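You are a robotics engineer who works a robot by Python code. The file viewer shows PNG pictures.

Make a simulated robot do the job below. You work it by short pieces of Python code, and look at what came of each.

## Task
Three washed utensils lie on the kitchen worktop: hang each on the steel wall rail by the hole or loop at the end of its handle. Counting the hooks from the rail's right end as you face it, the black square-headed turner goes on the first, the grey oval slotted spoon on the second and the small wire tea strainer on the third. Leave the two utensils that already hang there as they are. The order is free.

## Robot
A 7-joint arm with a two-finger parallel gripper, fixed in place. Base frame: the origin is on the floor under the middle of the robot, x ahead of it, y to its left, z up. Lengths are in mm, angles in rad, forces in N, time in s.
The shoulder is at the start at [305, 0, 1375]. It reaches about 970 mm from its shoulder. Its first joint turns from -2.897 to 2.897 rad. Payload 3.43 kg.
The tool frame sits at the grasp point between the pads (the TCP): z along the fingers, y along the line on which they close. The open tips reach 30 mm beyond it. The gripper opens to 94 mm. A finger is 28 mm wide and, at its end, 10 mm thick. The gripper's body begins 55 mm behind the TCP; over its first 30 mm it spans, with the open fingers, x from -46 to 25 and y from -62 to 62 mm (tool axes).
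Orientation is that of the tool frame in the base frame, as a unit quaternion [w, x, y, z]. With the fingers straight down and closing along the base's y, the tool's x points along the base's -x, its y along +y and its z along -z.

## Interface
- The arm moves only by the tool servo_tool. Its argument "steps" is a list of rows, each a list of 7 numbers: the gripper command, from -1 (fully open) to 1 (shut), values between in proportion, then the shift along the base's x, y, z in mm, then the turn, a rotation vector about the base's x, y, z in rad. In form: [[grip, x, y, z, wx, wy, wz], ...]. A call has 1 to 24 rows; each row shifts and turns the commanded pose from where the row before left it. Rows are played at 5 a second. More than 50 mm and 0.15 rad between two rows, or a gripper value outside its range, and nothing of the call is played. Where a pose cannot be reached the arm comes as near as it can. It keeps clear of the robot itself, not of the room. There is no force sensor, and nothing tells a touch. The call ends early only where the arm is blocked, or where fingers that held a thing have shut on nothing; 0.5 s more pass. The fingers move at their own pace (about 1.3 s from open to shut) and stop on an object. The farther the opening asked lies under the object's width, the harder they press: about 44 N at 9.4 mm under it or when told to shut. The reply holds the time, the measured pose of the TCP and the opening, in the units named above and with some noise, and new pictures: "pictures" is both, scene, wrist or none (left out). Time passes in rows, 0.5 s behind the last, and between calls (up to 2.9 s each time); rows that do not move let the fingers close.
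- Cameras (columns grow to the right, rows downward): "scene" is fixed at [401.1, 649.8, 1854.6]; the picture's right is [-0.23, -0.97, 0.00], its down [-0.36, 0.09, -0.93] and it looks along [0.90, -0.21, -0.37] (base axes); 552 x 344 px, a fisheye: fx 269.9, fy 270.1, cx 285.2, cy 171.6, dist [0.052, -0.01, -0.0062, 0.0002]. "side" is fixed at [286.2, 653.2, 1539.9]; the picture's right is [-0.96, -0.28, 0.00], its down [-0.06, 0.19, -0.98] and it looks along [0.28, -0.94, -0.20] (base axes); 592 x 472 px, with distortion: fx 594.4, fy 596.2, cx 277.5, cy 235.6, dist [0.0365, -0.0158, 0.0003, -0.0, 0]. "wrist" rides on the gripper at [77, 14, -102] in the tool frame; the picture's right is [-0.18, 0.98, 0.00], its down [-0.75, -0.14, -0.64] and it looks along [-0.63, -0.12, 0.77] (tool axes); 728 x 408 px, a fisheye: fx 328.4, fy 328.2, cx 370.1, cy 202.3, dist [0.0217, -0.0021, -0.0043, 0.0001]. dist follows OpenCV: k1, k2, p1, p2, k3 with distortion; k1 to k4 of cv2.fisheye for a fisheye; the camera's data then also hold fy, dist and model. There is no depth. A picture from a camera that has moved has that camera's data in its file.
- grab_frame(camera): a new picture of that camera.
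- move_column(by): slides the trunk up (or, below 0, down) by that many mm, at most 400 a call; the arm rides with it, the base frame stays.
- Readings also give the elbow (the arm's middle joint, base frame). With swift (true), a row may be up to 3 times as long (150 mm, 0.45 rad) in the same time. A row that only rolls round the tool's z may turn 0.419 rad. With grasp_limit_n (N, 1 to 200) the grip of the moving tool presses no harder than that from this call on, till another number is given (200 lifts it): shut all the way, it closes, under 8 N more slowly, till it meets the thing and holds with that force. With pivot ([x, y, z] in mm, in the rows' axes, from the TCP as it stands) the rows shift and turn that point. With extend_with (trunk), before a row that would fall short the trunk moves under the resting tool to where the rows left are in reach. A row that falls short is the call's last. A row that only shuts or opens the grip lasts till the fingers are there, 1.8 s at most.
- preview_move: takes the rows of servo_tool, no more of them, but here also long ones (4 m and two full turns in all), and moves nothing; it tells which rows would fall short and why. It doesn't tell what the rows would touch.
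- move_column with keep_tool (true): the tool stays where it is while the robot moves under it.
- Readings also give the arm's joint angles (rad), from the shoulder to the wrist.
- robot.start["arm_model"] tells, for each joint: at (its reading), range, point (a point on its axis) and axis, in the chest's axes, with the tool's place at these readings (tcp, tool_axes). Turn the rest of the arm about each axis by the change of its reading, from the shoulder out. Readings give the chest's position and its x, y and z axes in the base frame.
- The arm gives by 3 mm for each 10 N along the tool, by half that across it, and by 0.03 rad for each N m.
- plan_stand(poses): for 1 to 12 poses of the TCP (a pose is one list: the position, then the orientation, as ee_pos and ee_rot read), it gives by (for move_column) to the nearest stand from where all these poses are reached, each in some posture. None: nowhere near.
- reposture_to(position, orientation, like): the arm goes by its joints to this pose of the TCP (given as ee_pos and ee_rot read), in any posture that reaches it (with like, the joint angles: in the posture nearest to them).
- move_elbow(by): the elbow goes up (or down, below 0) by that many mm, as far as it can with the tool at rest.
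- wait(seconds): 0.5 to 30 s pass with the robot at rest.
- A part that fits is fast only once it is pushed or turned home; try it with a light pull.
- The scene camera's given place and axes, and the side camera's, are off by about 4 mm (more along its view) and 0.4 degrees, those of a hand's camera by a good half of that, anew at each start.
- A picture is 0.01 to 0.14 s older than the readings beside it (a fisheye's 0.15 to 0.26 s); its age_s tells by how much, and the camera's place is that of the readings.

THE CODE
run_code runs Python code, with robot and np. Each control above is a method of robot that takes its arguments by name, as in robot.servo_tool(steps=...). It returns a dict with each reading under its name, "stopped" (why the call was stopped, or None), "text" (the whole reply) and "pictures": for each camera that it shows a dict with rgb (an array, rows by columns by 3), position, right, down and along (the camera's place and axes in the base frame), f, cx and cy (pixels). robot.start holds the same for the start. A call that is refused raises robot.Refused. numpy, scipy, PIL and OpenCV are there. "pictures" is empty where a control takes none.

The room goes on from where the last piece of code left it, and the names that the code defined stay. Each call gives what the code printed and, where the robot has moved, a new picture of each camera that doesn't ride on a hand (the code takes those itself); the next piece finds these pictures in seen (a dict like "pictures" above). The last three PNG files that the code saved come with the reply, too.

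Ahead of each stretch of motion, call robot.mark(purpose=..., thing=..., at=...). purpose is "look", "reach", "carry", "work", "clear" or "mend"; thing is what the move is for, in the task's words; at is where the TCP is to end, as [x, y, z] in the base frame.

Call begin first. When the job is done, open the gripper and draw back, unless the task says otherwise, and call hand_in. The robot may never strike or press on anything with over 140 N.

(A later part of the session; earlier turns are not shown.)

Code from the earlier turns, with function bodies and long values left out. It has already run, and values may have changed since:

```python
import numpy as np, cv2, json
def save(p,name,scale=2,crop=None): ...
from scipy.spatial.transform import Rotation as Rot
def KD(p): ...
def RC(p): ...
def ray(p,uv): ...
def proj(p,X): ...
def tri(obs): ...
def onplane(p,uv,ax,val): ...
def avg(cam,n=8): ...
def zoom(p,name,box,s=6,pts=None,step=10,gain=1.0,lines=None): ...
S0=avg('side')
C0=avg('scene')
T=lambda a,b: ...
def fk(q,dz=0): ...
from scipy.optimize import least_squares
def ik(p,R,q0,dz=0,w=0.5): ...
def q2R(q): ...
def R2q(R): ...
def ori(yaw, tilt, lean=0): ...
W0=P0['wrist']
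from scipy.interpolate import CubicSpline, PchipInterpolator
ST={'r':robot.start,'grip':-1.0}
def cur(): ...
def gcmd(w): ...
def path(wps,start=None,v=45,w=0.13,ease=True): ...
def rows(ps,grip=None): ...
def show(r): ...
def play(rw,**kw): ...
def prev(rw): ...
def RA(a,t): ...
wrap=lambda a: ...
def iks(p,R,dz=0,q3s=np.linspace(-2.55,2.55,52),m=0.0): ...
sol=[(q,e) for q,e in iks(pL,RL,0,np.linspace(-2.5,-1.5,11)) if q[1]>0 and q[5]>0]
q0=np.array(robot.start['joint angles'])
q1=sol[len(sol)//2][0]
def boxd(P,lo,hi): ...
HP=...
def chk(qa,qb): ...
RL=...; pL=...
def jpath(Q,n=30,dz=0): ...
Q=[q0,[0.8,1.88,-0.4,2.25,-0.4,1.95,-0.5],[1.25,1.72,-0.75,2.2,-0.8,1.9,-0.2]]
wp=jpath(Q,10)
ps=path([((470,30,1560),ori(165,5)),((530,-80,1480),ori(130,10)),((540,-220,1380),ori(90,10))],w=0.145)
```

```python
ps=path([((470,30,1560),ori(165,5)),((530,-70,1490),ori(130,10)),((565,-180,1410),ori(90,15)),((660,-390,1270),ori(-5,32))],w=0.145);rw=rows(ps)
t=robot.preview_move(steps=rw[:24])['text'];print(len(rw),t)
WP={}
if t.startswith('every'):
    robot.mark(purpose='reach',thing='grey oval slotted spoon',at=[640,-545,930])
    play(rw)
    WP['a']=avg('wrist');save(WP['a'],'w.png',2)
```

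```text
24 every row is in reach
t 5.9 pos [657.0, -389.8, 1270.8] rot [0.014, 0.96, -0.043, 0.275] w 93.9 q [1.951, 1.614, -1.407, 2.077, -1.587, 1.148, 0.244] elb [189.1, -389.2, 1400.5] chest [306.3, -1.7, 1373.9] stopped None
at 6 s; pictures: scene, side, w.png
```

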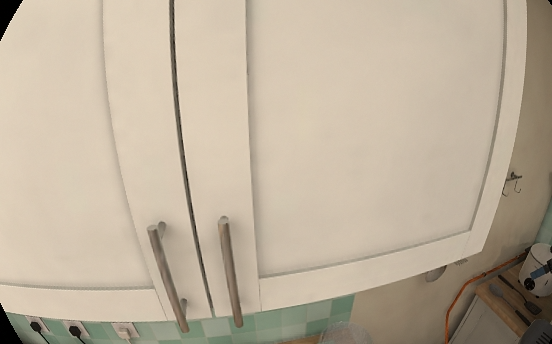

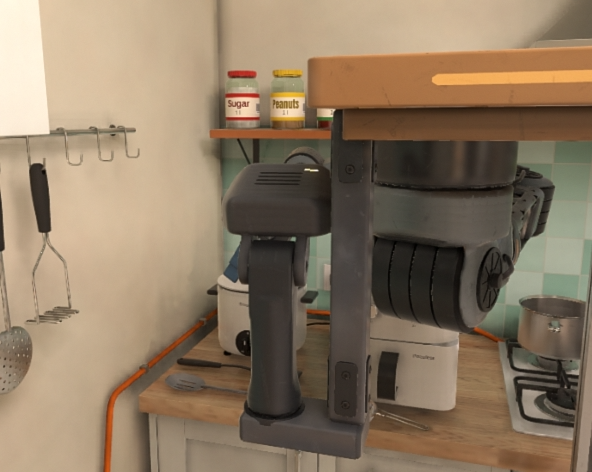

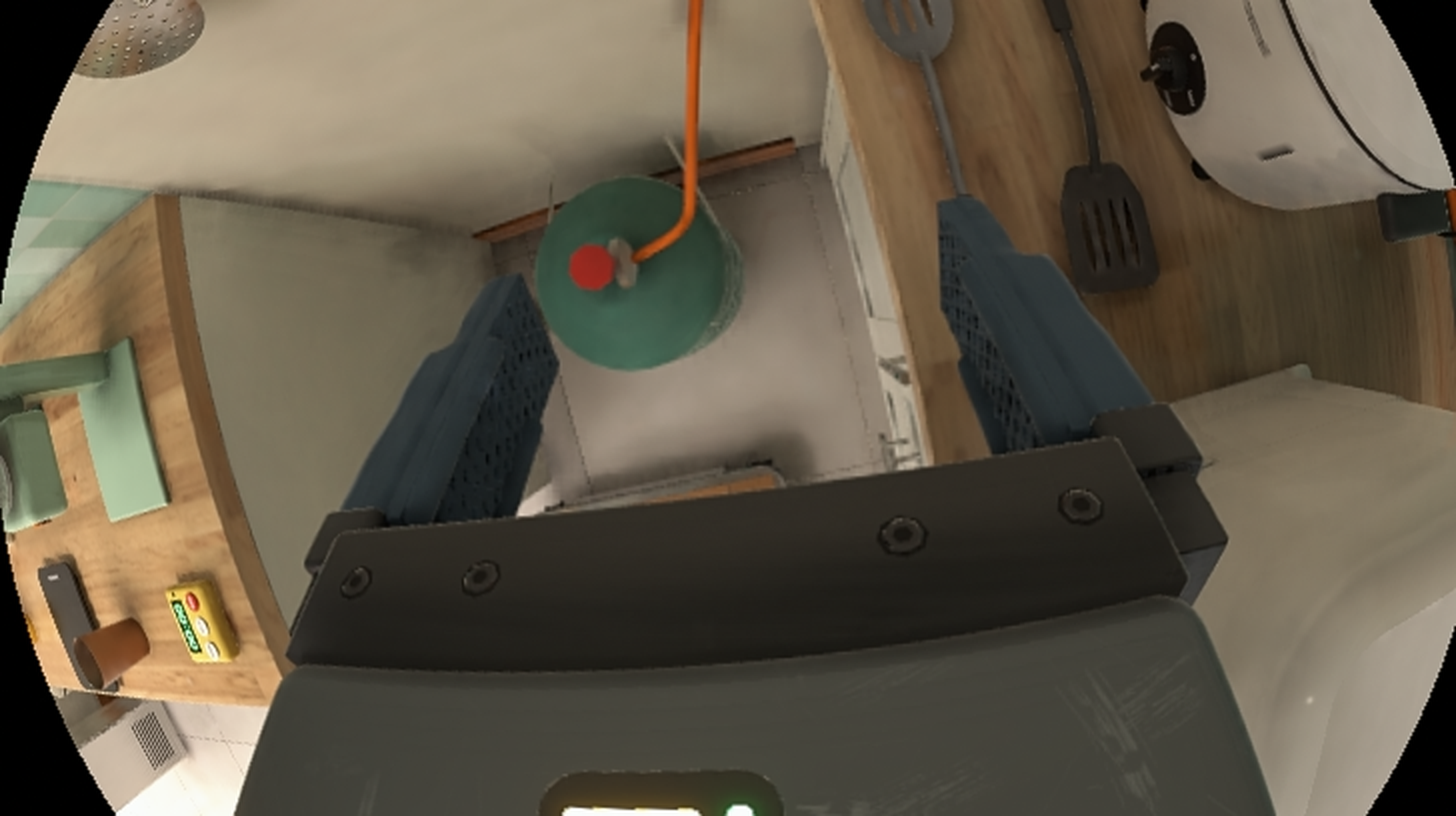

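```python
A=WP['a'];n=np.array
print('spoon neck',tri([(S0,n((204,386))),(C0,n((501.5,296))),(A,n((462.5,29)))]))
print('turner neck',tri([(S0,n((220,364.7))),(C0,n((513,287.5))),(A,n((532,15)))]))
print('spoon handle start',onplane(C0,(515.3,310.3),2,925),onplane(C0,(529,324),2,925))
print('turner head',[onplane(A,uv,2,920) for uv in [(540,146),(578,141),(548,82)]])
print('edge',[onplane(A,uv,2,918) for uv in [(408,3),(465,230)]])
print('cooker knob',tri([(C0,n((528,284.5))),(A,n((572,37)))]), 'foot',tri([(C0,n((537,296.5))),(A,n((600,85)))]))
print('fryer',[onplane(S0,uv,2,925) for uv in [(452,408),(372,401)]],[onplane(A,uv,2,925) for uv in [(590,201),(650,184)]])
print('strainer',[onplane(S0,uv,2,z) for uv,z in [((428,428),920),((375,413),940)]])
```

```text
spoon neck (array([ 824.5, -541.2,  922.8]), [[-1.9, -0.1], [0.0, -0.3], [1.5, 3.1]])
turner neck (array([ 831. , -659.3,  924.3]), [[-1.4, 0.3], [0.1, -0.5], [1.0, 2.8]])
spoon handle start [ 712.1 -530.   925. ] [ 608.4 -528.4  925. ]
turner head [array([ 633.3, -614. ,  920. ]), array([ 628.1, -682.9,  920. ]), array([ 726.5, -653.2,  920. ])]
edge [array([ 891.9, -473.2,  918. ]), array([ 535.3, -471.9,  918. ])]
cooker knob (array([ 772.1, -680.8,  982.3]), [[-0.6, -0.5], [1.2, 3.0]]) foot (array([ 706.8, -759. ,  910.1]), [[-0.5, -0.2], [1.0, 1.7]])
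fryer [array([ 264.5, -593.2,  925. ]), array([ 433.2, -574.9,  925. ])] [array([ 531.3, -685.3,  925. ]), array([ 529.7, -821.6,  925. ])]
strainer [array([ 310.2, -501.4,  920. ]), array([ 416.6, -494. ,  940. ])]
at 6 s; pictures: none, as the robot has not moved
```

```python
def go(wps,grip=None,v=45,w=0.145,ease=True,**kw):
    rw=rows(path(wps,v=v,w=w,ease=ease),grip)
    t=robot.preview_move(steps=rw[:24])['text']
    if not t.startswith('every'): print('NOT MOVED',len(rw),t); return None
    return play(rw,**kw)
robot.mark(purpose='reach',thing='grey oval slotted spoon',at=[645,-529,930])
go([((675,-470,1250),ori(-95,33))])
WP['b']=avg('wrist');save(WP['b'],'w.png',2)
```

```text
t 8.7 pos [675.3, -468.9, 1251.3] rot [-0.207, -0.65, 0.706, -0.19] w 93.9 q [1.618, 1.733, -1.581, 1.845, -1.963, 1.686, 1.857] elb [324.2, -399.2, 1440.0] chest [306.6, -1.8, 1374.0] stopped None
at 9 s; pictures: scene, side, w.png
```

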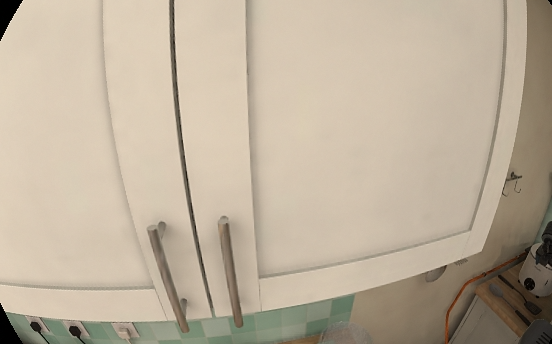

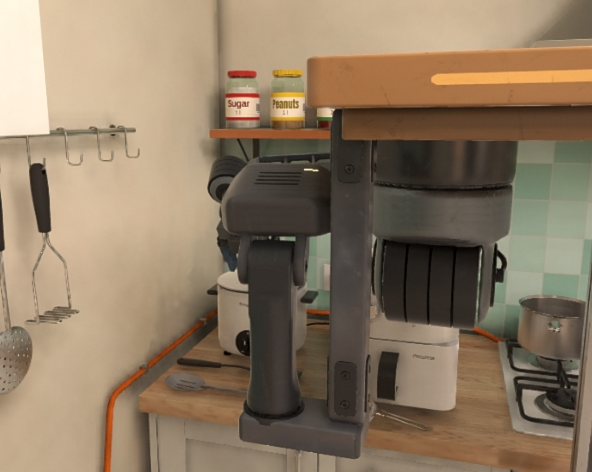

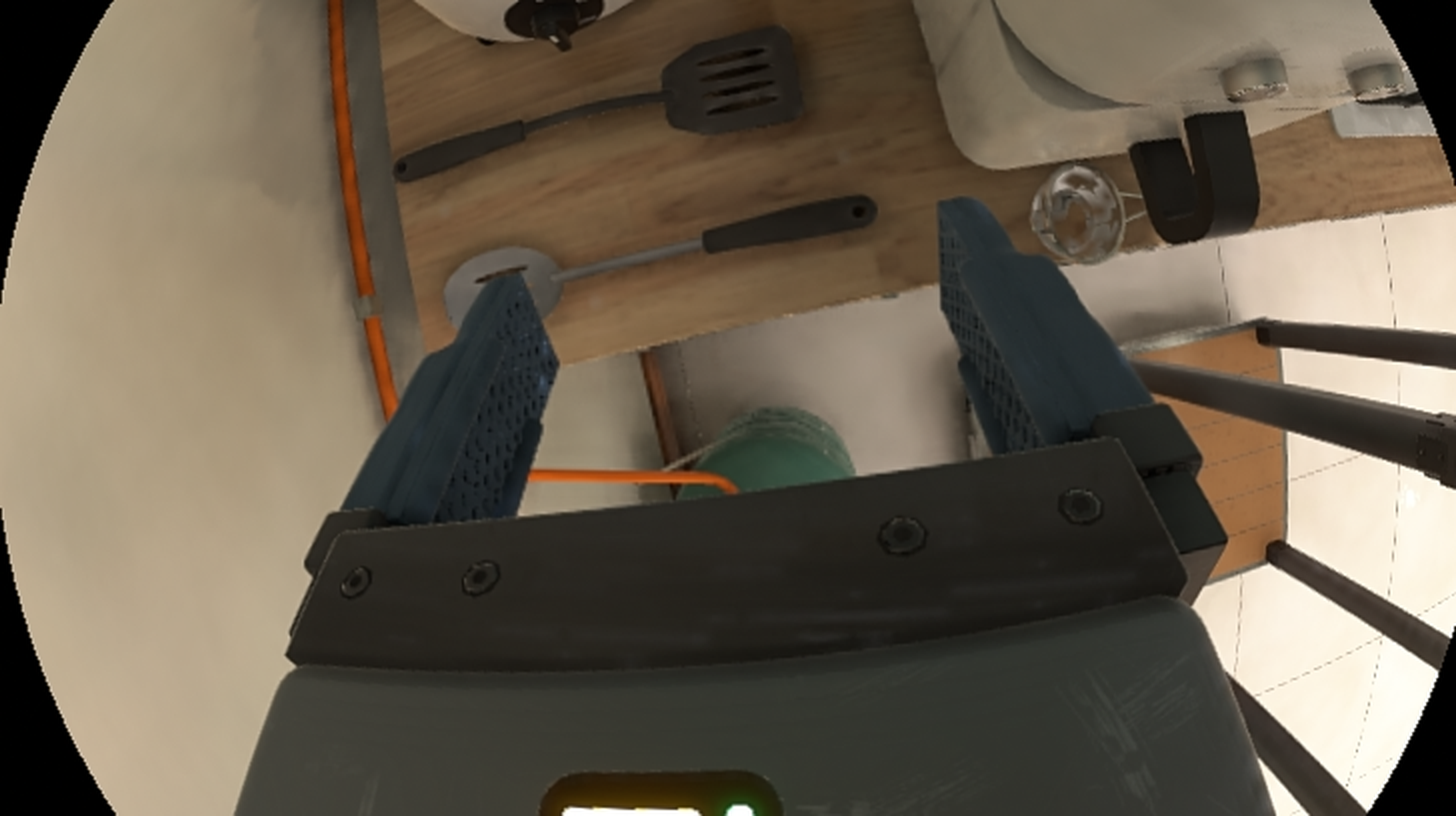

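```python
B=WP['b']
zoom(B,'a.png',(340,80,450,140),10,gain=1.6)
zoom(B,'b.png',(185,45,295,105),10,gain=1.6)
zoom(B,'c.png',(460,10,720,150),5,gain=1.4,step=20)
print('spoon neck',tri([(S0,n((204,386))),(C0,n((501.5,296))),(A,n((462.5,29))),(B,n((281,137.5)))]))
print('turner neck',tri([(S0,n((220,364.7))),(C0,n((513,287.5))),(A,n((532,15))),(B,n((262,65)))]))
print('turner end',tri([(S0,n((177,360))),(C0,n((498,275))),(B,n((196.5,86)))]))
print('spoon hs',tri([(C0,n((515.3,310.3))),(B,n((351.5,120.5)))]))
print([onplane(B,uv,2,928) for uv in [(430,105),(438.5,105),(351.5,120.5),(201,83.5),(262,65)]])
print('fryer handle',tri([(S0,n((394,399))),(B,n((603,116)))]),tri([(S0,n((397,357))),(B,n((629,105)))]))
```

```text
spoon neck (array([ 826. , -546.8,  918.7]), [[-1.5, 0.5], [0.1, -0.3], [4.2, 2.5], [-0.3, 3.0]])
turner neck (array([ 832. , -665.3,  920.4]), [[-0.8, 0.8], [0.2, -0.4], [3.1, 2.7], [-1.3, 2.7]])
turner end (array([ 957.4, -681.4,  909.3]), [[0.1, 1.6], [0.5, -0.8], [0.4, 0.8]])
spoon hs (array([ 717.4, -548.1,  910.8]), [[-0.1, -0.1], [0.3, -0.1]])
[array([ 605.9, -540.6,  928. ]), array([ 594.5, -538. ,  928. ]), array([ 715.7, -545.4,  928. ]), array([ 936.6, -675.8,  928. ]), array([ 826.3, -665.7,  928. ])]
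fryer handle (array([ 379.2, -478. ,  983.2]), [[-0.6, 0.4], [0.9, -0.5]]) (array([ 383.4, -487.6, 1062.4]), [[-3.9, 3.0], [6.8, -4.0]])
at 9 s; pictures: a.png, b.png, c.png
```

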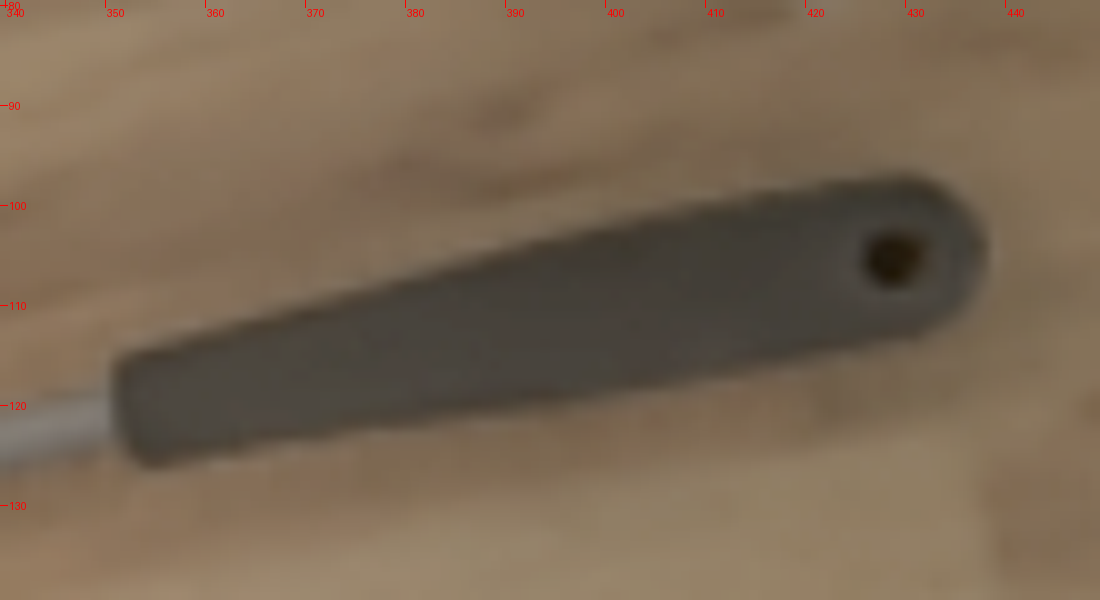

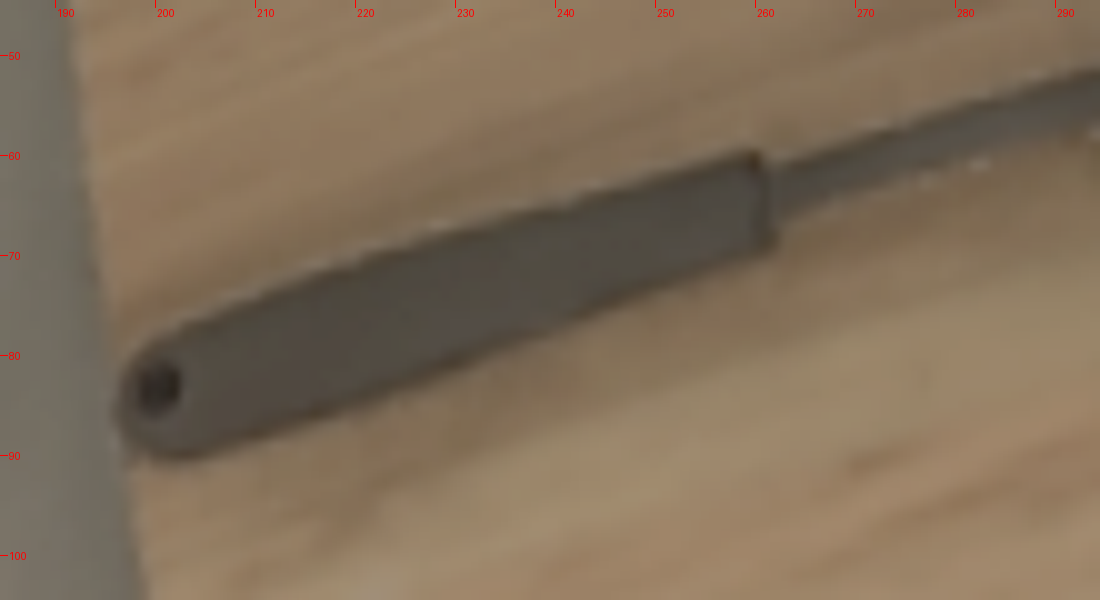

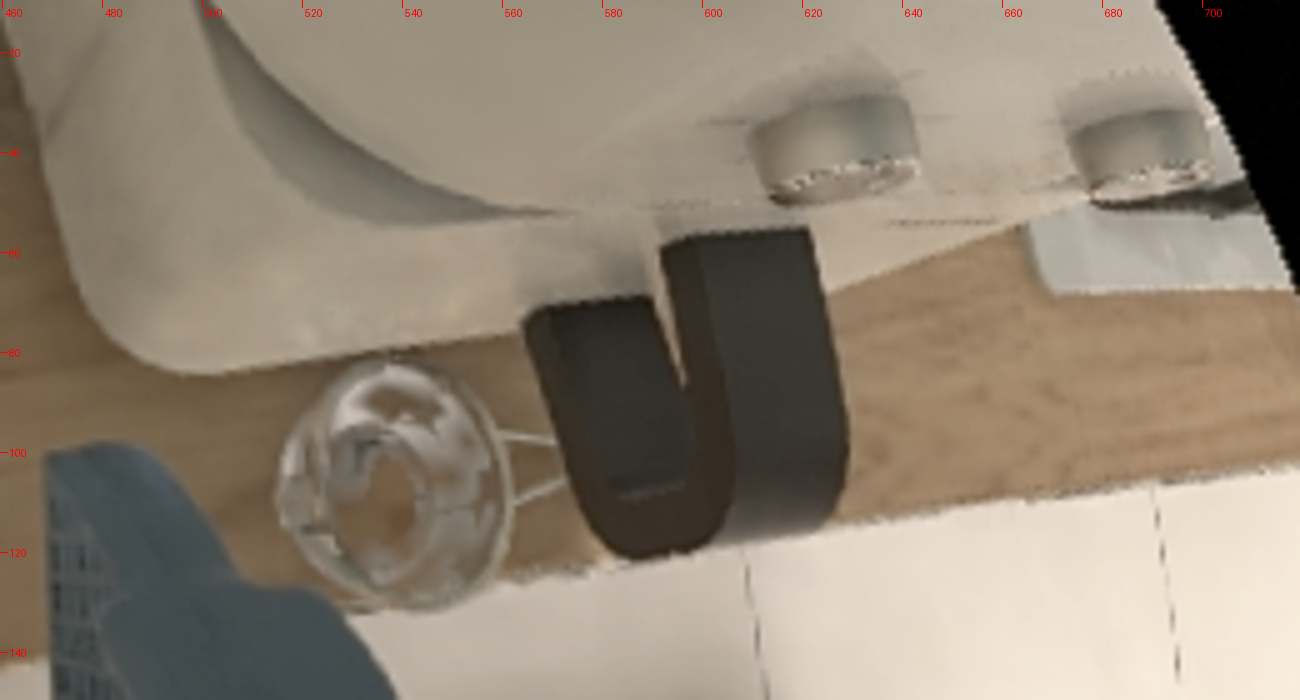

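```python
def lst(p,R,dz=0,q3=np.linspace(-2.5,-0.3,12)):
    print(np.round(p),dz)
    for q,e in iks(p,R,dz,q3):
        if q[1]>0 and q[4]<0: print('   ',q.round(2),e.round())
lst((660,-542,1180),ori(185,15),0)
lst((650,-542,945),ori(177,15),-200)
lst((650,-542,945),ori(177,15),-160)
prev(rows(path([((665,-540,1190),ori(188,15))],w=0.145)))
```

```text
[ 660 -542 1180] 0
    [ 1.24  2.04 -2.5   1.19 -0.82  1.27  2.57] [ 448. -347. 1529.]
    [ 1.33  1.97 -2.3   1.19 -1.    1.36  2.64] [ 426. -364. 1507.]
    [ 1.4   1.88 -2.1   1.19 -1.18  1.47  2.7 ] [ 407. -378. 1479.]
    [ 1.45  1.77 -1.9   1.19 -1.36  1.59  2.74] [ 392. -390. 1444.]
    [ 1.47  1.66 -1.7   1.19 -1.54  1.73  2.76] [ 383. -397. 1404.]
    [ 1.48  1.53 -1.5   1.19 -1.73  1.86  2.75] [ 382. -398. 1362.]
    [ 1.46  1.41 -1.3   1.19 -1.93  2.    2.71] [ 389. -393. 1321.]
[ 650 -542  945] -200
    [ 1.26  1.98 -2.5   1.19 -0.83  1.25  2.7 ] [ 444. -357. 1307.]
    [ 1.35  1.91 -2.3   1.19 -1.02  1.34  2.78] [ 421. -373. 1285.]
    [ 1.41  1.82 -2.1   1.19 -1.2   1.45  2.83] [ 401. -386. 1256.]
    [ 1.46  1.71 -1.9   1.19 -1.38  1.58  2.87] [ 386. -395. 1220.]
    [ 1.49  1.59 -1.7   1.19 -1.57  1.71  2.88] [ 377. -399. 1180.]
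    [ 1.5   1.47 -1.5   1.19 -1.76  1.85  2.87] [ 375. -397. 1138.]
    [ 1.47  1.35 -1.3   1.19 -1.96  1.98  2.83] [ 382. -390. 1097.]
[ 650 -542  945] -160
    [ 1.26  1.91 -2.5   1.17 -0.88  1.21  2.72] [ 448. -365. 1321.]
    [ 1.34  1.84 -2.3   1.17 -1.07  1.31  2.79] [ 424. -379. 1297.]
    [ 1.41  1.75 -2.1   1.17 -1.25  1.42  2.85] [ 404. -390. 1267.]
    [ 1.46  1.64 -1.9   1.17 -1.44  1.55  2.87] [ 388. -397. 1231.]
    [ 1.49  1.52 -1.7   1.17 -1.63  1.69  2.88] [ 379. -398. 1191.]
    [ 1.49  1.4  -1.5   1.17 -1.83  1.82  2.86] [ 377. -394. 1150.]
    [ 1.47  1.29 -1.3   1.17 -2.03  1.95  2.81] [ 383. -384. 1112.]
11 every row is in reach
at 9 s; pictures: scene, side
```

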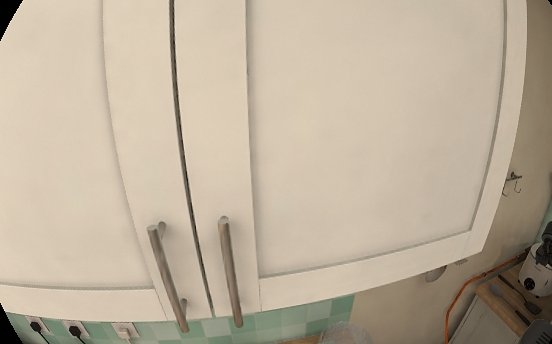

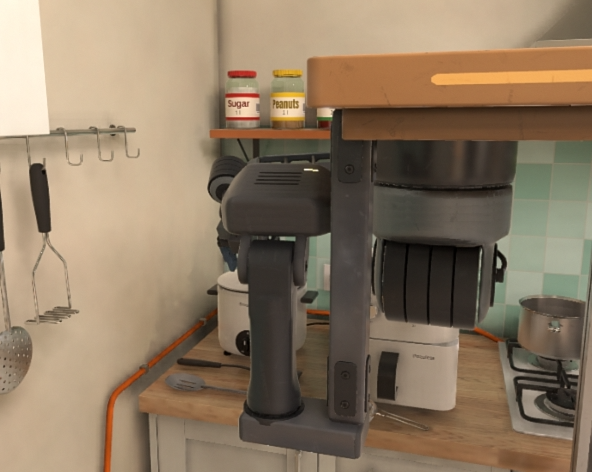

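```python
print([onplane(B,uv,2,925) for uv in [(500,84),(560,76),(630,68),(662,55),(478,70),(457,2)]])
print('edge',[onplane(B,uv,2,912) for uv in [(290,182),(460,144),(700,105)]])
print('knob',tri([(S0,n((369,310))),(B,n((628,45)))]))
for y in (-545,-560,-575,-590): print(y,[onplane(B,uv,1,y) for uv in [(628,45),(690,46),(610,56),(577,70),(560,52),(700,50)]])
for x in (520,): print([onplane(A,uv,0,x) for uv in [(700,250),(640,330),(690,290),(660,380),(720,310)]])
zoom(A,'a.png',(570,170,728,408),4,gain=1.2,step=20)
```

```text
[array([ 499.6, -550.4,  925. ]), array([ 400.9, -547.5,  925. ]), array([ 257.9, -546. ,  925. ]), array([ 167.1, -563.7,  925. ]), array([ 526., -576.,  925.]), array([ 525.4, -684.7,  925. ])]
edge [array([ 829.6, -483.8,  912. ]), array([ 575.3, -479.4,  912. ]), array([  69.7, -466.8,  912. ])]
knob (array([ 442.4, -534.5, 1143.9]), [[-1.0, 1.0], [2.5, -1.7]])
-545 [array([ 400.5, -545. , 1093.6]), array([ 267.1, -545. , 1076. ]), array([ 390.5, -545. , 1044. ]), array([ 398.5, -545. ,  972.9]), array([ 488.1, -545. , 1091.2]), array([ 209.4, -545. , 1049.6])]
-560 [array([ 342.5, -560. , 1030. ]), array([ 179.3, -560. , 1008.5]), array([ 330.2, -560. ,  969.2]), array([ 340.1, -560. ,  882.2]), array([ 449.7, -560. , 1026.9]), array([ 108.7, -560. ,  976. ])]
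-575 [array([ 284.5, -575. ,  966.3]), array([  91.5, -575. ,  940.9]), array([ 270. , -575. ,  894.5]), array([ 281.7, -575. ,  791.6]), array([ 411.3, -575. ,  962.7]), array([   8.1, -575. ,  902.5])]
-590 [array([ 226.5, -590. ,  902.7]), array([   3.7, -590. ,  873.3]), array([ 209.8, -590. ,  819.7]), array([ 223.3, -590. ,  700.9]), array([ 372.9, -590. ,  898.5]), array([ -92.6, -590. ,  829. ])]
[array([ 520. , -676.3, 1169.3]), array([ 520. , -540.4, 1233.6]), array([ 520. , -608.8, 1217.7]), array([ 520. , -521.4, 1283. ]), array([ 520. , -605.7, 1256.8])]
at 9 s; pictures: a.png
```

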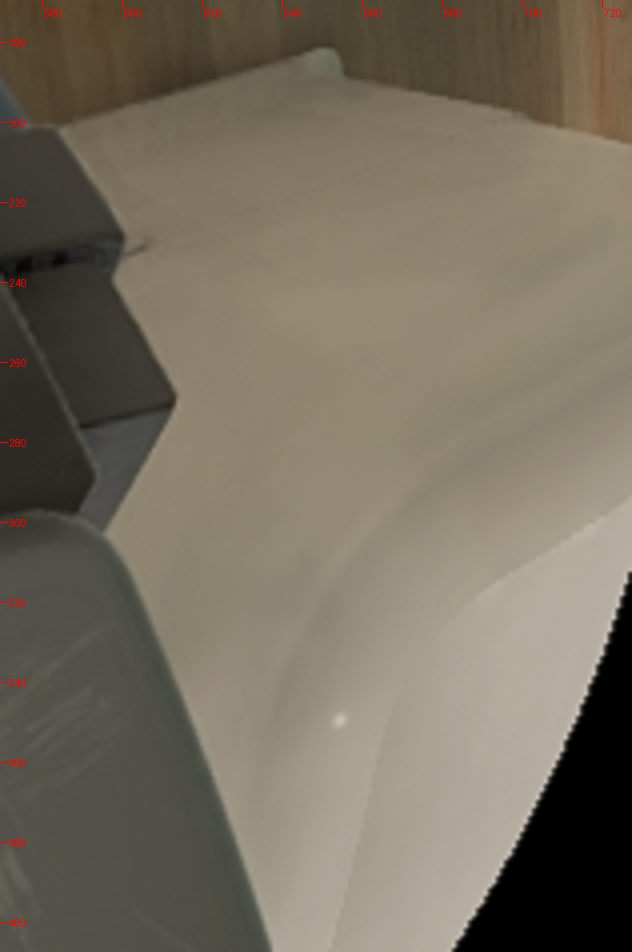

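```python
def fryd(P): return boxd(P,(300,-790,900),(492,-583,1190))-35
def armclr(q,dz=0):
    p,R,J=fk(np.array(q),dz);a=J[4]+(J[4]-J[5])*0.4;L=np.linspace(a,J[5],20)
    return dict(fryer=round(min((fryd(L)-46).min(),fryd(J[3])-70)),wrist=J[5].round())
for q,e in iks((650,-542,945),ori(177,15),0,np.linspace(-2.5,-1.3,7)):
    if q[1]>0 and q[4]<0: print(q.round(2),e.round(),armclr(q))
robot.mark(purpose='reach',thing='grey oval slotted spoon',at=[652,-543,945])
r=go([((668,-525,1160),ori(205,18)),((666,-542,1090),ori(180,15))],grip=gcmd(55))
print(armclr(ST['r']['joint angles']))
WP['c']=avg('wrist');save(WP['c'],'w.png',2)
```

```text
[ 1.22  1.59 -2.5   0.95 -1.02  1.12  2.73] [ 468. -371. 1352.] {'fryer': 75, 'wrist': array([ 703., -545., 1143.])}
[ 1.29  1.53 -2.3   0.95 -1.24  1.21  2.78] [ 447. -377. 1331.] {'fryer': 60, 'wrist': array([ 703., -545., 1143.])}
[ 1.34  1.45 -2.1   0.95 -1.44  1.32  2.81] [ 428. -380. 1306.] {'fryer': 48, 'wrist': array([ 703., -545., 1143.])}
[ 1.39  1.36 -1.9   0.95 -1.65  1.43  2.81] [ 415. -378. 1278.] {'fryer': 40, 'wrist': array([ 703., -545., 1143.])}
[ 1.41  1.26 -1.7   0.95 -1.84  1.54  2.79] [ 406. -372. 1248.] {'fryer': 39, 'wrist': array([ 703., -545., 1143.])}
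[ 1.41  1.17 -1.5   0.95 -2.04  1.64  2.75] [ 404. -361. 1220.] {'fryer': 45, 'wrist': array([ 703., -545., 1143.])}
[ 1.39  1.08 -1.3   0.95 -2.23  1.72  2.7 ] [ 406. -348. 1194.] {'fryer': 53, 'wrist': array([ 703., -545., 1143.])}
t 11.5 pos [665.8, -540.7, 1086.9] rot [-0.134, 0.002, 0.991, 0.0] w 55.2 q [1.443, 1.501, -1.7, 1.121, -1.662, 1.677, 2.829] elb [395.7, -394.5, 1340.6] chest [307.3, -1.4, 1372.1] stopped None
{'fryer': 88, 'wrist': array([ 719., -541., 1289.])}
at 12 s; pictures: scene, side, w.png
```

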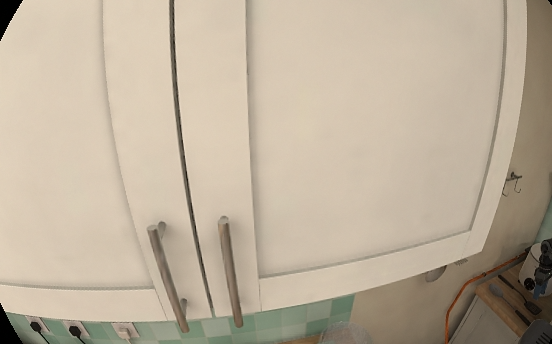

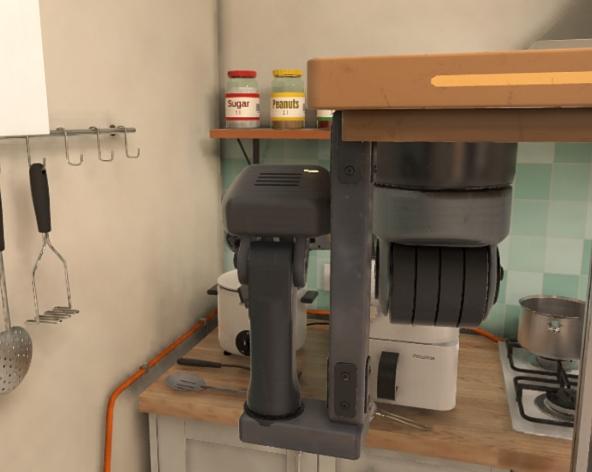

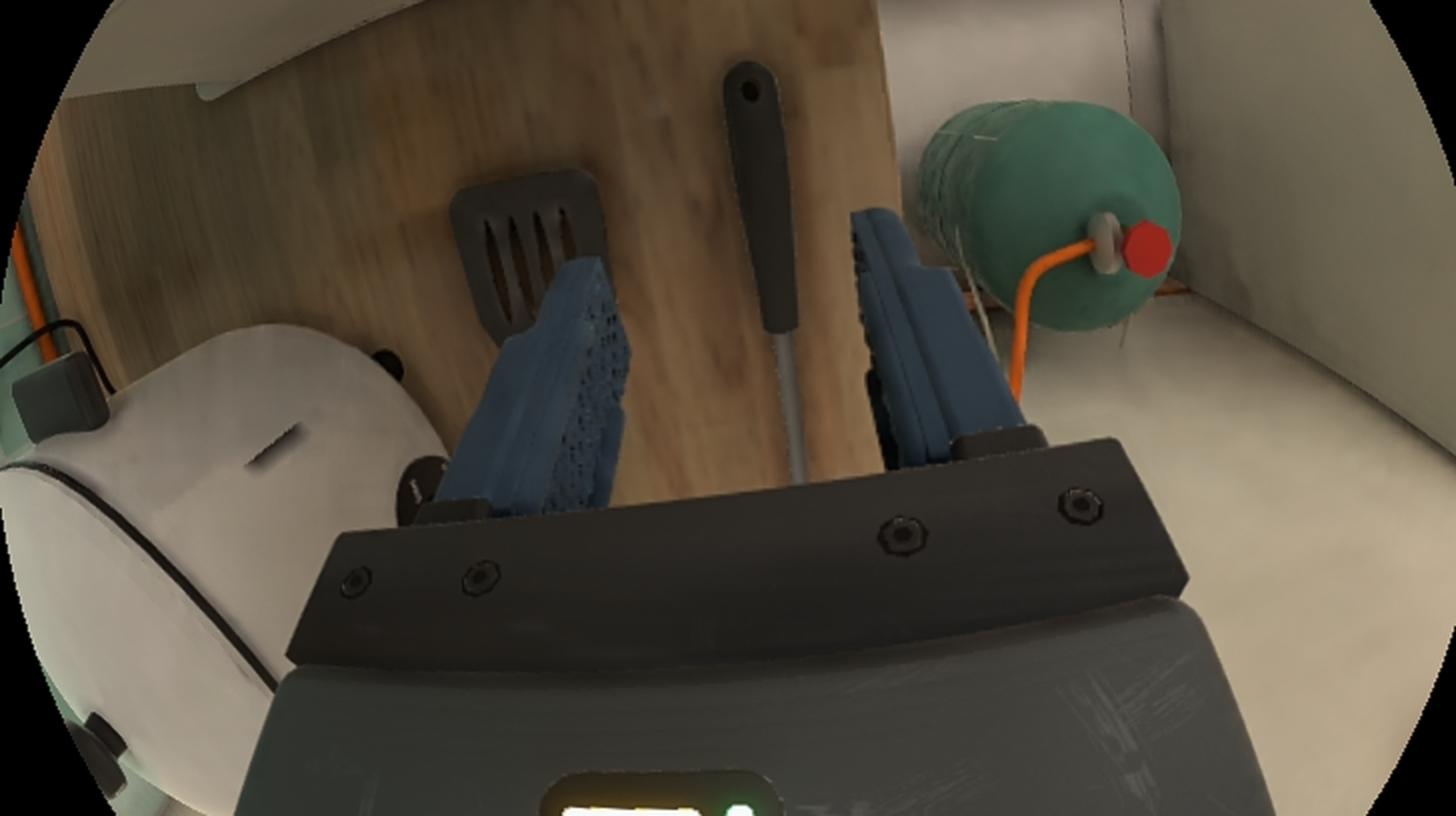

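```python
Cc=WP['c']
ims=[robot.grab_frame(camera='wrist')['pictures']['wrist'] for _ in range(4)]
for i in ims: print(i['position'],i['along'])
def ortho(p,z,xr=(520,960),yr=(-800,-460),s=1.0):
    xs=np.arange(xr[0],xr[1],s);ys=np.arange(yr[1],yr[0],-s);X,Y=np.meshgrid(xs,ys)
    uv=proj(p,np.c_[X.ravel(),Y.ravel(),np.full(X.size,z)]).astype(np.float32)
    return cv2.remap(p['rgb'],uv[:,0].reshape(X.shape),uv[:,1].reshape(X.shape),cv2.INTER_CUBIC)
O=[ortho(WP[k],912) for k in 'abc']+[ortho(C0,912)]
im=np.vstack([np.hstack(O[:2]),np.hstack(O[2:])]);save((255*(im/255.)**0.7).astype(np.uint8),'a.png',1.7)
zoom(Cc,'b.png',(330,20,440,180),7,gain=1.7)
```

```text
[ 618.5 -527.2 1207.4] [ 0.4042 -0.121  -0.9067]
[ 618.5 -527.2 1207.4] [ 0.4042 -0.121  -0.9067]
[ 618.5 -527.2 1207.4] [ 0.4042 -0.121  -0.9067]
[ 618.5 -527.2 1207.4] [ 0.4042 -0.121  -0.9067]
at 12 s; pictures: a.png, b.png
```

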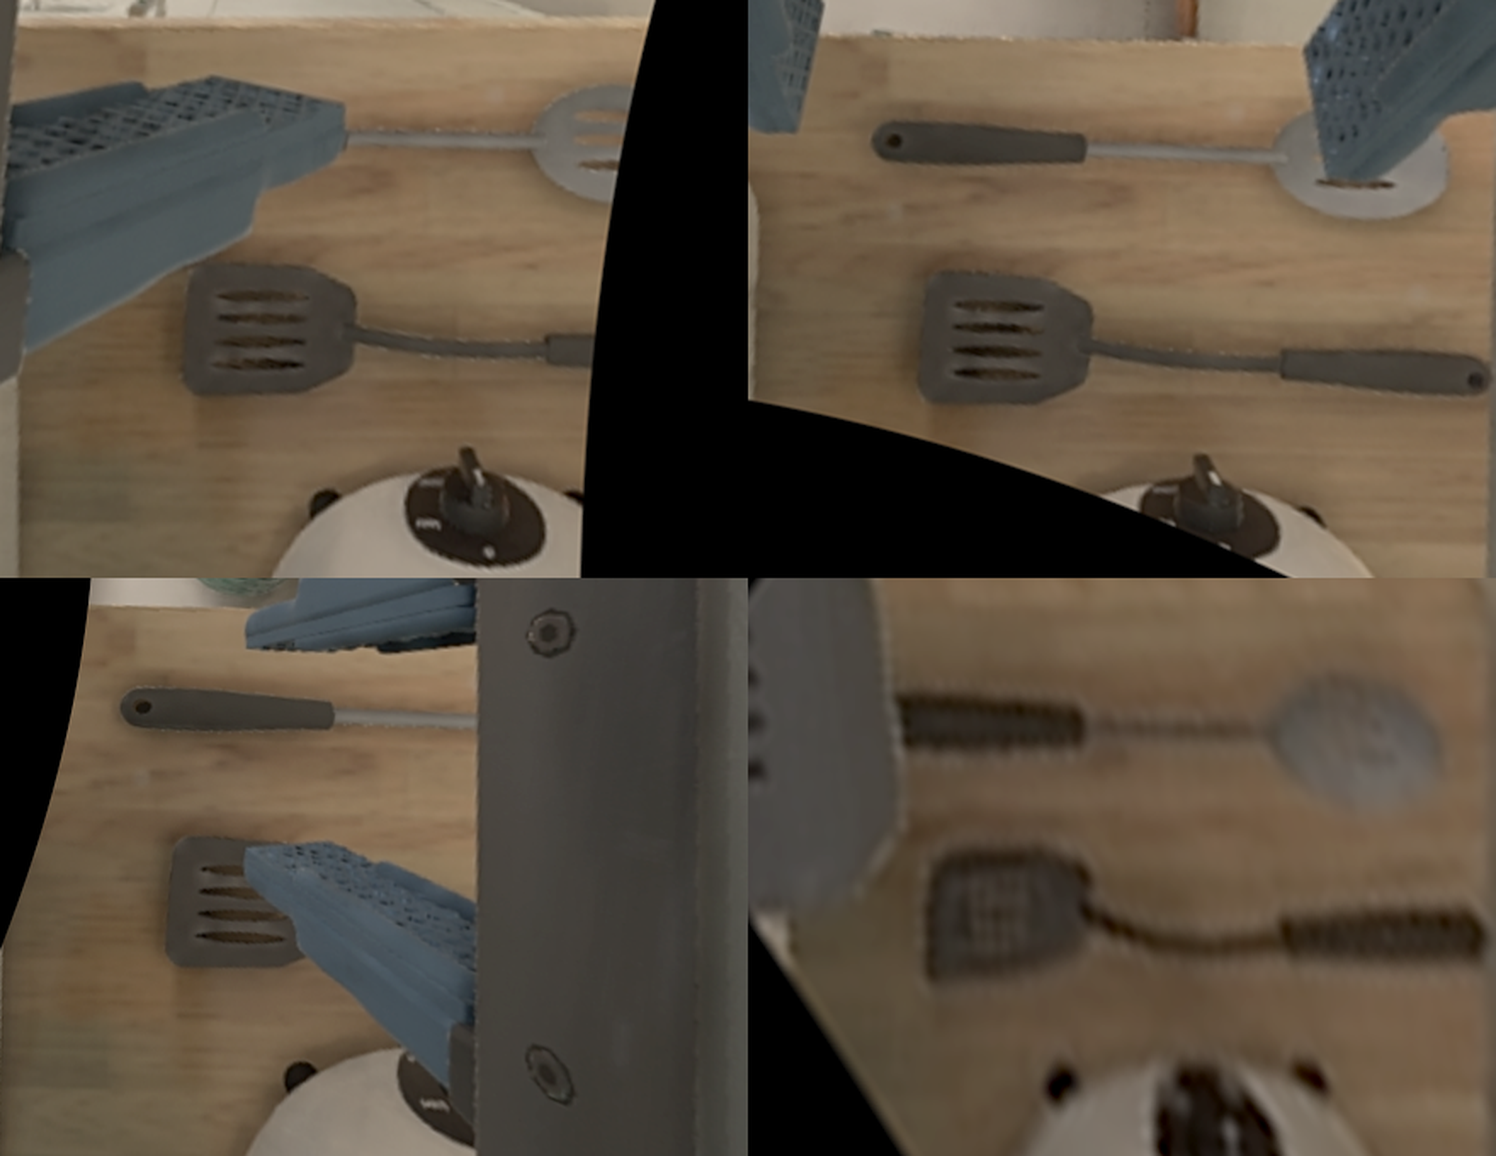

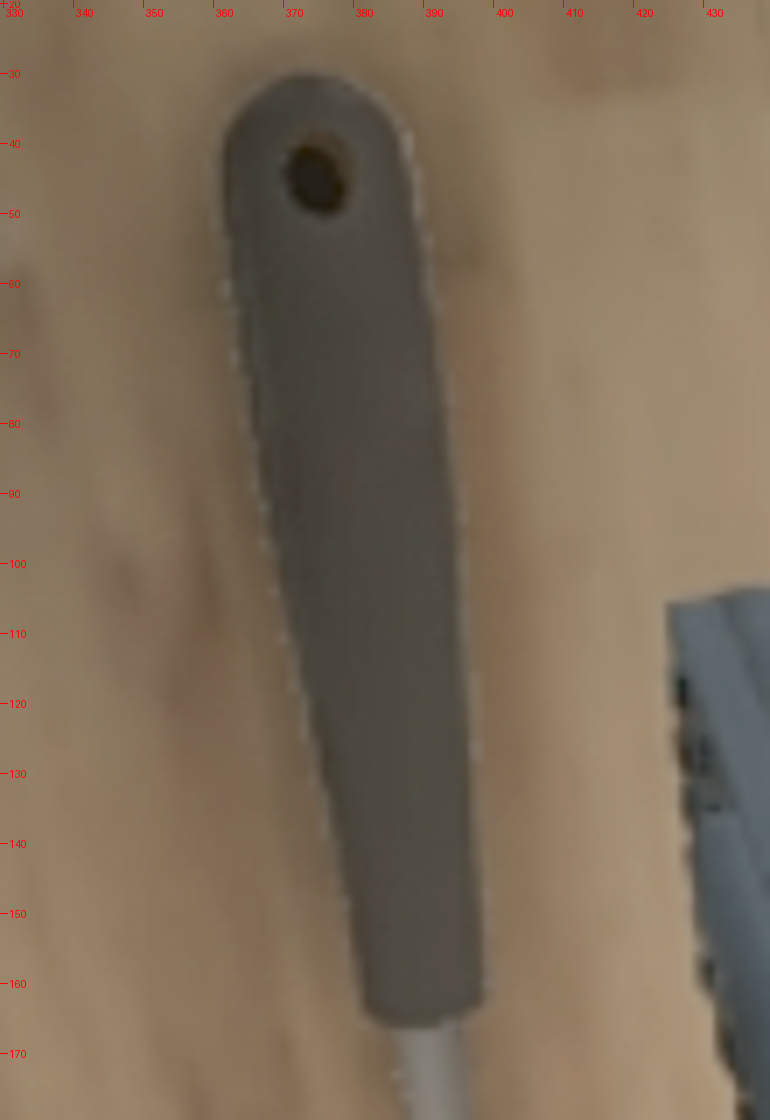

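```python
C2=avg('wrist');print(C2['position'],C2['along'],Cc['position'],Cc['along'],C2['age_s'])
g=lambda im:cv2.cvtColor(im,cv2.COLOR_RGB2GRAY).astype(np.float32)
for b in [(330,20,420,170),(460,40,600,160),(210,60,310,125)]:
    print(cv2.phaseCorrelate(g(Cc['rgb'])[b[1]:b[3],b[0]:b[2]].copy(),g(C2['rgb'])[b[1]:b[3],b[0]:b[2]].copy(),cv2.createHanningWindow((b[2]-b[0],b[3]-b[1]),cv2.CV_32F)))
def hp(im): a=g(im); return cv2.GaussianBlur(a,(0,0),1.2)-cv2.GaussianBlur(a,(0,0),7)
def woodmask(im):
    a=im.astype(int);m=((a[...,0]-a[...,2])>22)&(a[...,0]>55);return cv2.erode(m.astype(np.uint8),np.ones((9,9)))
def match(p1,p2,z=912,xr=(520,960),yr=(-800,-460),h=14,sr=14,th=0.75,st=12):
    o1,o2=ortho(p1,z,xr,yr),ortho(p2,z,xr,yr);a,b=hp(o1),hp(o2);m1,m2=woodmask(o1),woodmask(o2);out=[]
    for i in range(h+sr,a.shape[0]-h-sr,st):
        for j in range(h+sr,a.shape[1]-h-sr,st):
            if not m1[i-h:i+h+1,j-h:j+h+1].all(): continue
            c=cv2.matchTemplate(b[i-h-sr:i+h+sr+1,j-h-sr:j+h+sr+1],a[i-h:i+h+1,j-h:j+h+1],cv2.TM_CCOEFF_NORMED)
            v,u=np.unravel_index(c.argmax(),c.shape)
            if c.max()<th or min(u,v)==0 or max(u,v)==2*sr: continue
            if not m2[i+v-sr-h:i+v-sr+h+1,j+u-sr-h:j+u-sr+h+1].all(): continue
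            du=u-sr+.5*(c[v,u-1]-c[v,u+1])/(c[v,u-1]-2*c[v,u]+c[v,u+1]);dv=v-sr+.5*(c[v-1,u]-c[v+1,u])/(c[v-1,u]-2*c[v,u]+c[v+1,u])
            out.append((proj(p1,n([xr[0]+j,yr[1]-i,z])),proj(p2,n([xr[0]+j+du,yr[1]-i-dv,z])),(du,-dv)))
    return out
MM={k:match(WP[k[0]],WP[k[1]]) for k in [('a','b'),('a','c'),('b','c')]}
for k,m in MM.items(): d=n([x[2] for x in m]);print(k,len(m),np.median(d,0),d.std(0))
```

```text
[ 618.5 -527.2 1207.4] [ 0.4042 -0.121  -0.9067] [ 618.5 -527.2 1207.4] [ 0.4042 -0.121  -0.9067] 0.225
((-0.021015043269862588, 0.013799744388421686), 0.9445854514086688)
((-0.04038424452554068, 0.059178766385997505), 0.987635863158438)
((0.008614961287968015, 0.0009328718536565361), 1.01185431877772)
('a', 'b') 89 [-6.19680649 -9.29471573] [1.54303947 0.97024713]
('a', 'c') 63 [-11.38240856   4.74089175] [1.22278985 3.50812347]
('b', 'c') 64 [-3.69792883  6.86830718] [2.31885134 0.99289022]
at 12 s; pictures: none, as the robot has not moved
```

```python
def corr(p,he,e=None):
    R=RC(p);q=dict(p);q['position']=p['position']+R@he[:3];R=R@Rot.from_rotvec(np.radians(he[3:6])).as_matrix()
    if e is not None: q['position']=q['position']+e[:3];R=Rot.from_rotvec(np.radians(e[3:])).as_matrix()@R
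    q['right'],q['down'],q['along']=R.T;return q
def onp(p,uv,z): d=ray(p,uv);return p['position']+d*((z-p['position'][2])/d[:,2])[:,None]
def BA(MM,sp=0.4,sr=0.08,sh=(2.5,0.3)):
    keys=sorted({k for kk in MM for k in kk});U={k:(n([x[0] for x in m]),n([x[1] for x in m])) for k,m in MM.items() if len(m)}
    def f(x):
        P={k:corr(WP[k],x[:6],x[7+6*i:13+6*i]) for i,k in enumerate(keys)}
        r=[(proj(P[k[1]],onp(P[k[0]],u[0],x[6]))-u[1]).ravel()/0.5 for k,u in U.items()]
        r=np.concatenate(r);r=np.sign(r)*np.sqrt(2*np.log1p(r*r/2))
        return np.r_[r,x[:3]/sh[0],x[3:6]/sh[1],x[7:]/np.tile([sp]*3+[sr]*3,len(keys))]
    x=np.zeros(7+6*len(keys));x[6]=912;s=least_squares(f,x);sd=np.sqrt(np.diag(np.linalg.inv(s.jac.T@s.jac)))
    print('he',s.x[:7].round(2),'sd',sd[:7].round(2),'cost',round(s.cost,1),len(s.fun));print(s.x[7:].reshape(-1,6).round(2));return s.x
x=BA(MM);x2=BA(MM,0.1,0.01,(10,2));x3=BA(MM,1.5,0.3)
```

```text
he [  0.67   7.14  -0.75   0.31  -0.04  -0.34 900.4 ] sd [0.67 0.99 2.14 0.11 0.1  0.26 2.66] cost 163.9 456
[[ 0.24 -0.22  0.19 -0.   -0.09 -0.65]
 [-0.09  0.56 -0.27  0.15 -0.02  0.28]
 [-0.15 -0.34  0.08 -0.1   0.08  0.38]]
he [ -4.98  26.27 -23.41   1.98   0.17   0.41 919.66] sd [0.57 0.72 1.12 0.08 0.05 0.13 1.49] cost 254.1 456
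[[-0.02 -0.01  0.06 -0.   -0.   -0.02]
 [ 0.03 -0.01 -0.06  0.   -0.    0.01]
 [-0.01  0.02 -0.   -0.    0.    0.01]]
he [  1.05   2.14   0.4   -0.09  -0.06   0.02 897.12] sd [1.22 1.34 2.39 0.18 0.18 0.29 5.18] cost 89.9 456
[[ 0.97 -0.31 -0.14  0.18  0.03 -0.89]
 [-1.21  1.63 -0.12  0.23 -0.07  0.38]
 [ 0.24 -1.32  0.27  0.01  0.2   0.51]]
at 12 s; pictures: none, as the robot has not moved
```

```python
robot.mark(purpose='reach',thing='grey oval slotted spoon',at=[654,-538,936])
r=go([((658,-538,985),ori(177.5,15))],v=40)
print(armclr(ST['r']['joint angles']))
WP['d']=avg('wrist');save(WP['d'],'w.png',2)
def tcp_of(p):
    Rt=RC(p)@RCT.T;return p['position']-Rt@PCT,Rt
PCT=n([77,14,-102.]);RCT=np.diag([-1,1,-1.]).T@RC(W0)
for k in 'abcd': print(k,tcp_of(WP[k])[0].round(1),np.round(R2q(tcp_of(WP[k])[1]),4))
MM={k:match(WP[k[0]],WP[k[1]],z=902) for k in [('a','b'),('a','c'),('b','c')]}
MM[('c','d')]=match(WP['c'],WP['d'],z=902,xr=(500,800),yr=(-900,-440),h=10,sr=8,st=8)
x=BA(MM,0.7,0.3)
```

```text
t 12.8 pos [657.1, -539.0, 985.7] rot [-0.128, 0.02, 0.992, 0.003] w 55.2 q [1.426, 1.368, -1.768, 1.035, -1.728, 1.543, 2.834] elb [397.8, -384.3, 1287.8] chest [307.3, -1.4, 1372.1] stopped None
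{'fryer': 44, 'wrist': array([ 708., -541., 1188.])}
a [ 656.5 -389.4 1270. ] [ 0.0141  0.9606 -0.042   0.2744]
b [ 674.4 -469.1 1251. ] [-0.2068 -0.65    0.7063 -0.1894]
c [ 665.7 -541.5 1088.7] [-0.1334  0.0019  0.9911 -0.0004]
d [ 656.2 -538.3  986.2] [-0.1282  0.0195  0.9916  0.0027]
he [  2.63   2.84   0.16  -0.2   -0.07  -0.01 907.4 ] sd [0.73 1.03 2.31 0.15 0.16 0.28 2.67] cost 384.6 888
[[ 0.3  -0.21 -0.76  0.24 -0.15 -0.59]
 [-0.17  0.43 -0.29  0.3  -0.04  0.61]
 [-0.34 -0.16  2.8  -0.04  0.2   0.81]
 [ 0.21 -0.06 -1.75  0.21 -0.22 -0.76]]
at 13 s; pictures: scene, side, w.png
```

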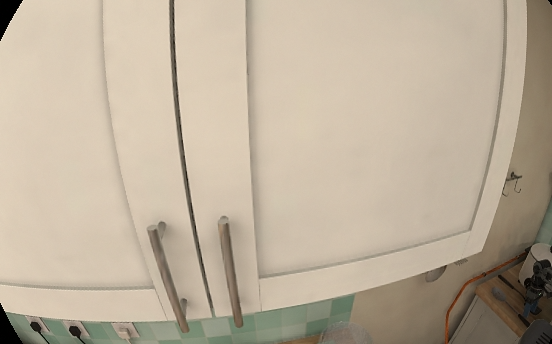

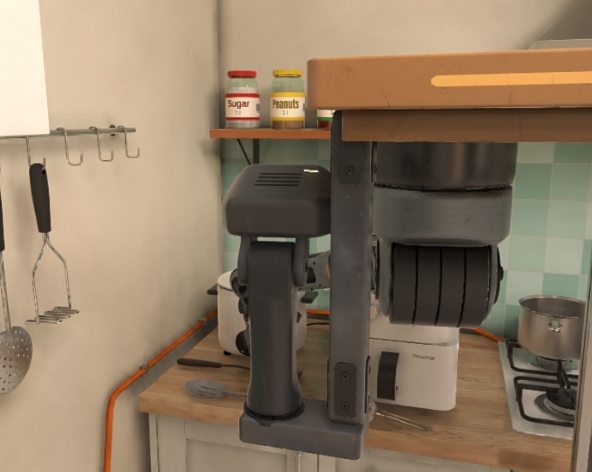

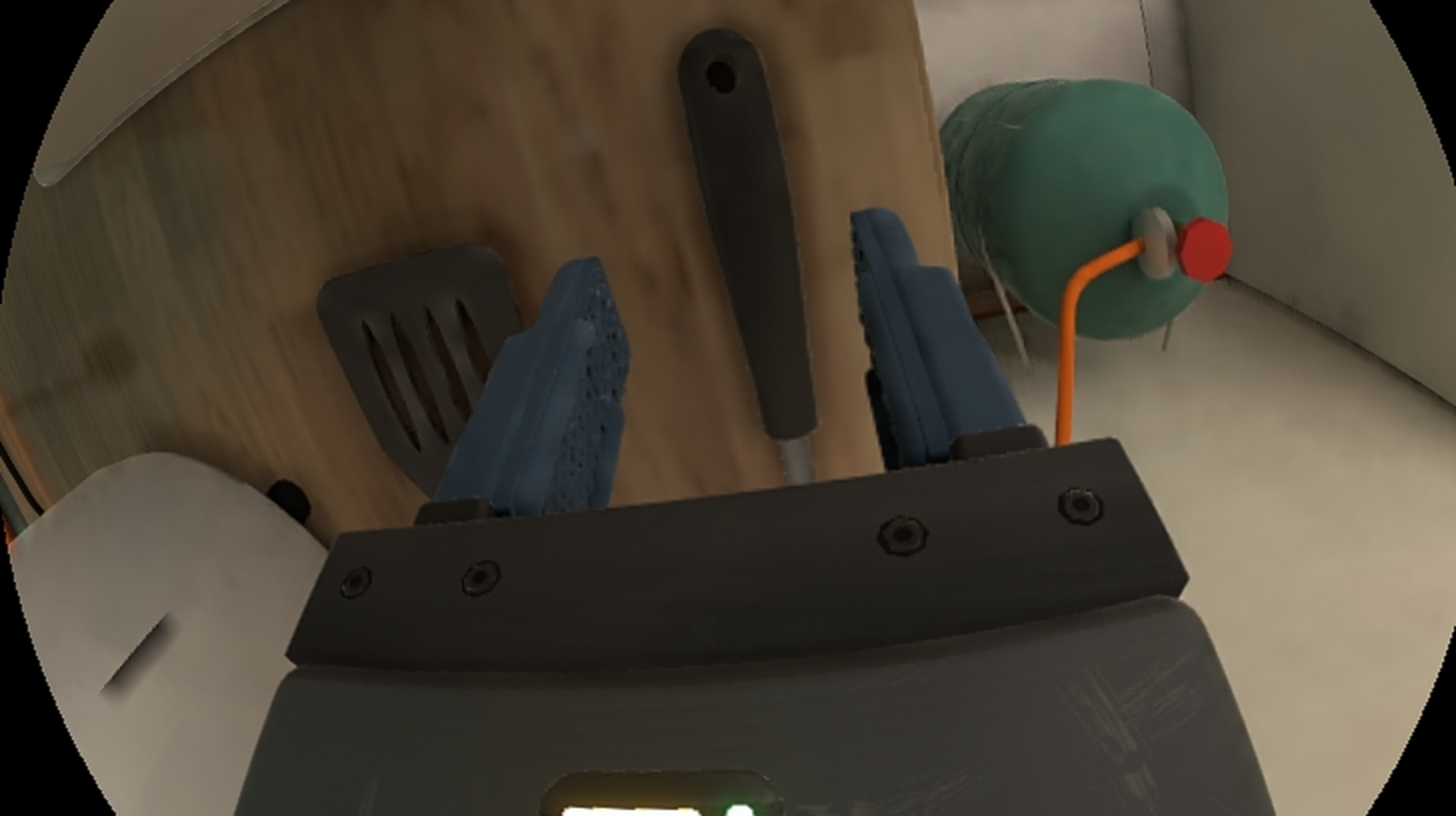

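```python
D_=WP['d']
m=MM[('c','d')];print(len(m))
X=onp(Cc,n([a[0] for a in m]),902);d=n([a[2] for a in m])
for i in range(0,len(m),8): print(X[i,:2].round(),d[i].round(1))
O=[ortho(WP[k],902,(520,800),(-900,-440),0.6) for k in 'cd'];im=np.hstack(O);save((255*(im/255.)**0.6).astype(np.uint8),'a.png',1.3)
zoom(D_,'b.png',(280,5,460,235),5,gain=1.8)
```

```text
186
[ 598. -482.] [ 2.3 -0.2]
[ 598. -506.] [-1.3 -1.5]
[ 614. -570.] [-0.9 -2.5]
[ 598. -578.] [-0.8 -3.2]
[ 582. -586.] [-1.2 -3.7]
[ 590. -594.] [-0.8 -4.2]
[ 590. -602.] [-0.7 -4.2]
[ 574. -618.] [ 0.6 -5.2]
[ 574. -634.] [ 0.5 -5.6]
[ 550. -650.] [-3.5 -6.9]
[ 566. -658.] [ 0.4 -6.5]
[ 582. -666.] [ 0.4 -6.2]
[ 558. -682.] [ 0.3 -7.2]
[ 590. -690.] [ 2.6 -6.7]
[ 606. -706.] [ 2.7 -7. ]
[ 646. -714.] [-6.9 -6.4]
[ 582. -722.] [ 3.9 -7.4]
[ 646. -722.] [ 3.9 -5.9]
[ 614. -730.] [ 4.3 -7.4]
[ 678. -730.] [ 5.6 -4.8]
[ 662. -738.] [ 4.4 -5.5]
[ 670. -746.] [ 6.7 -5.8]
[ 654. -762.] [ 5.4 -6.7]
[ 646. -786.] [ 6.4 -7.4]
at 13 s; pictures: a.png, b.png
```

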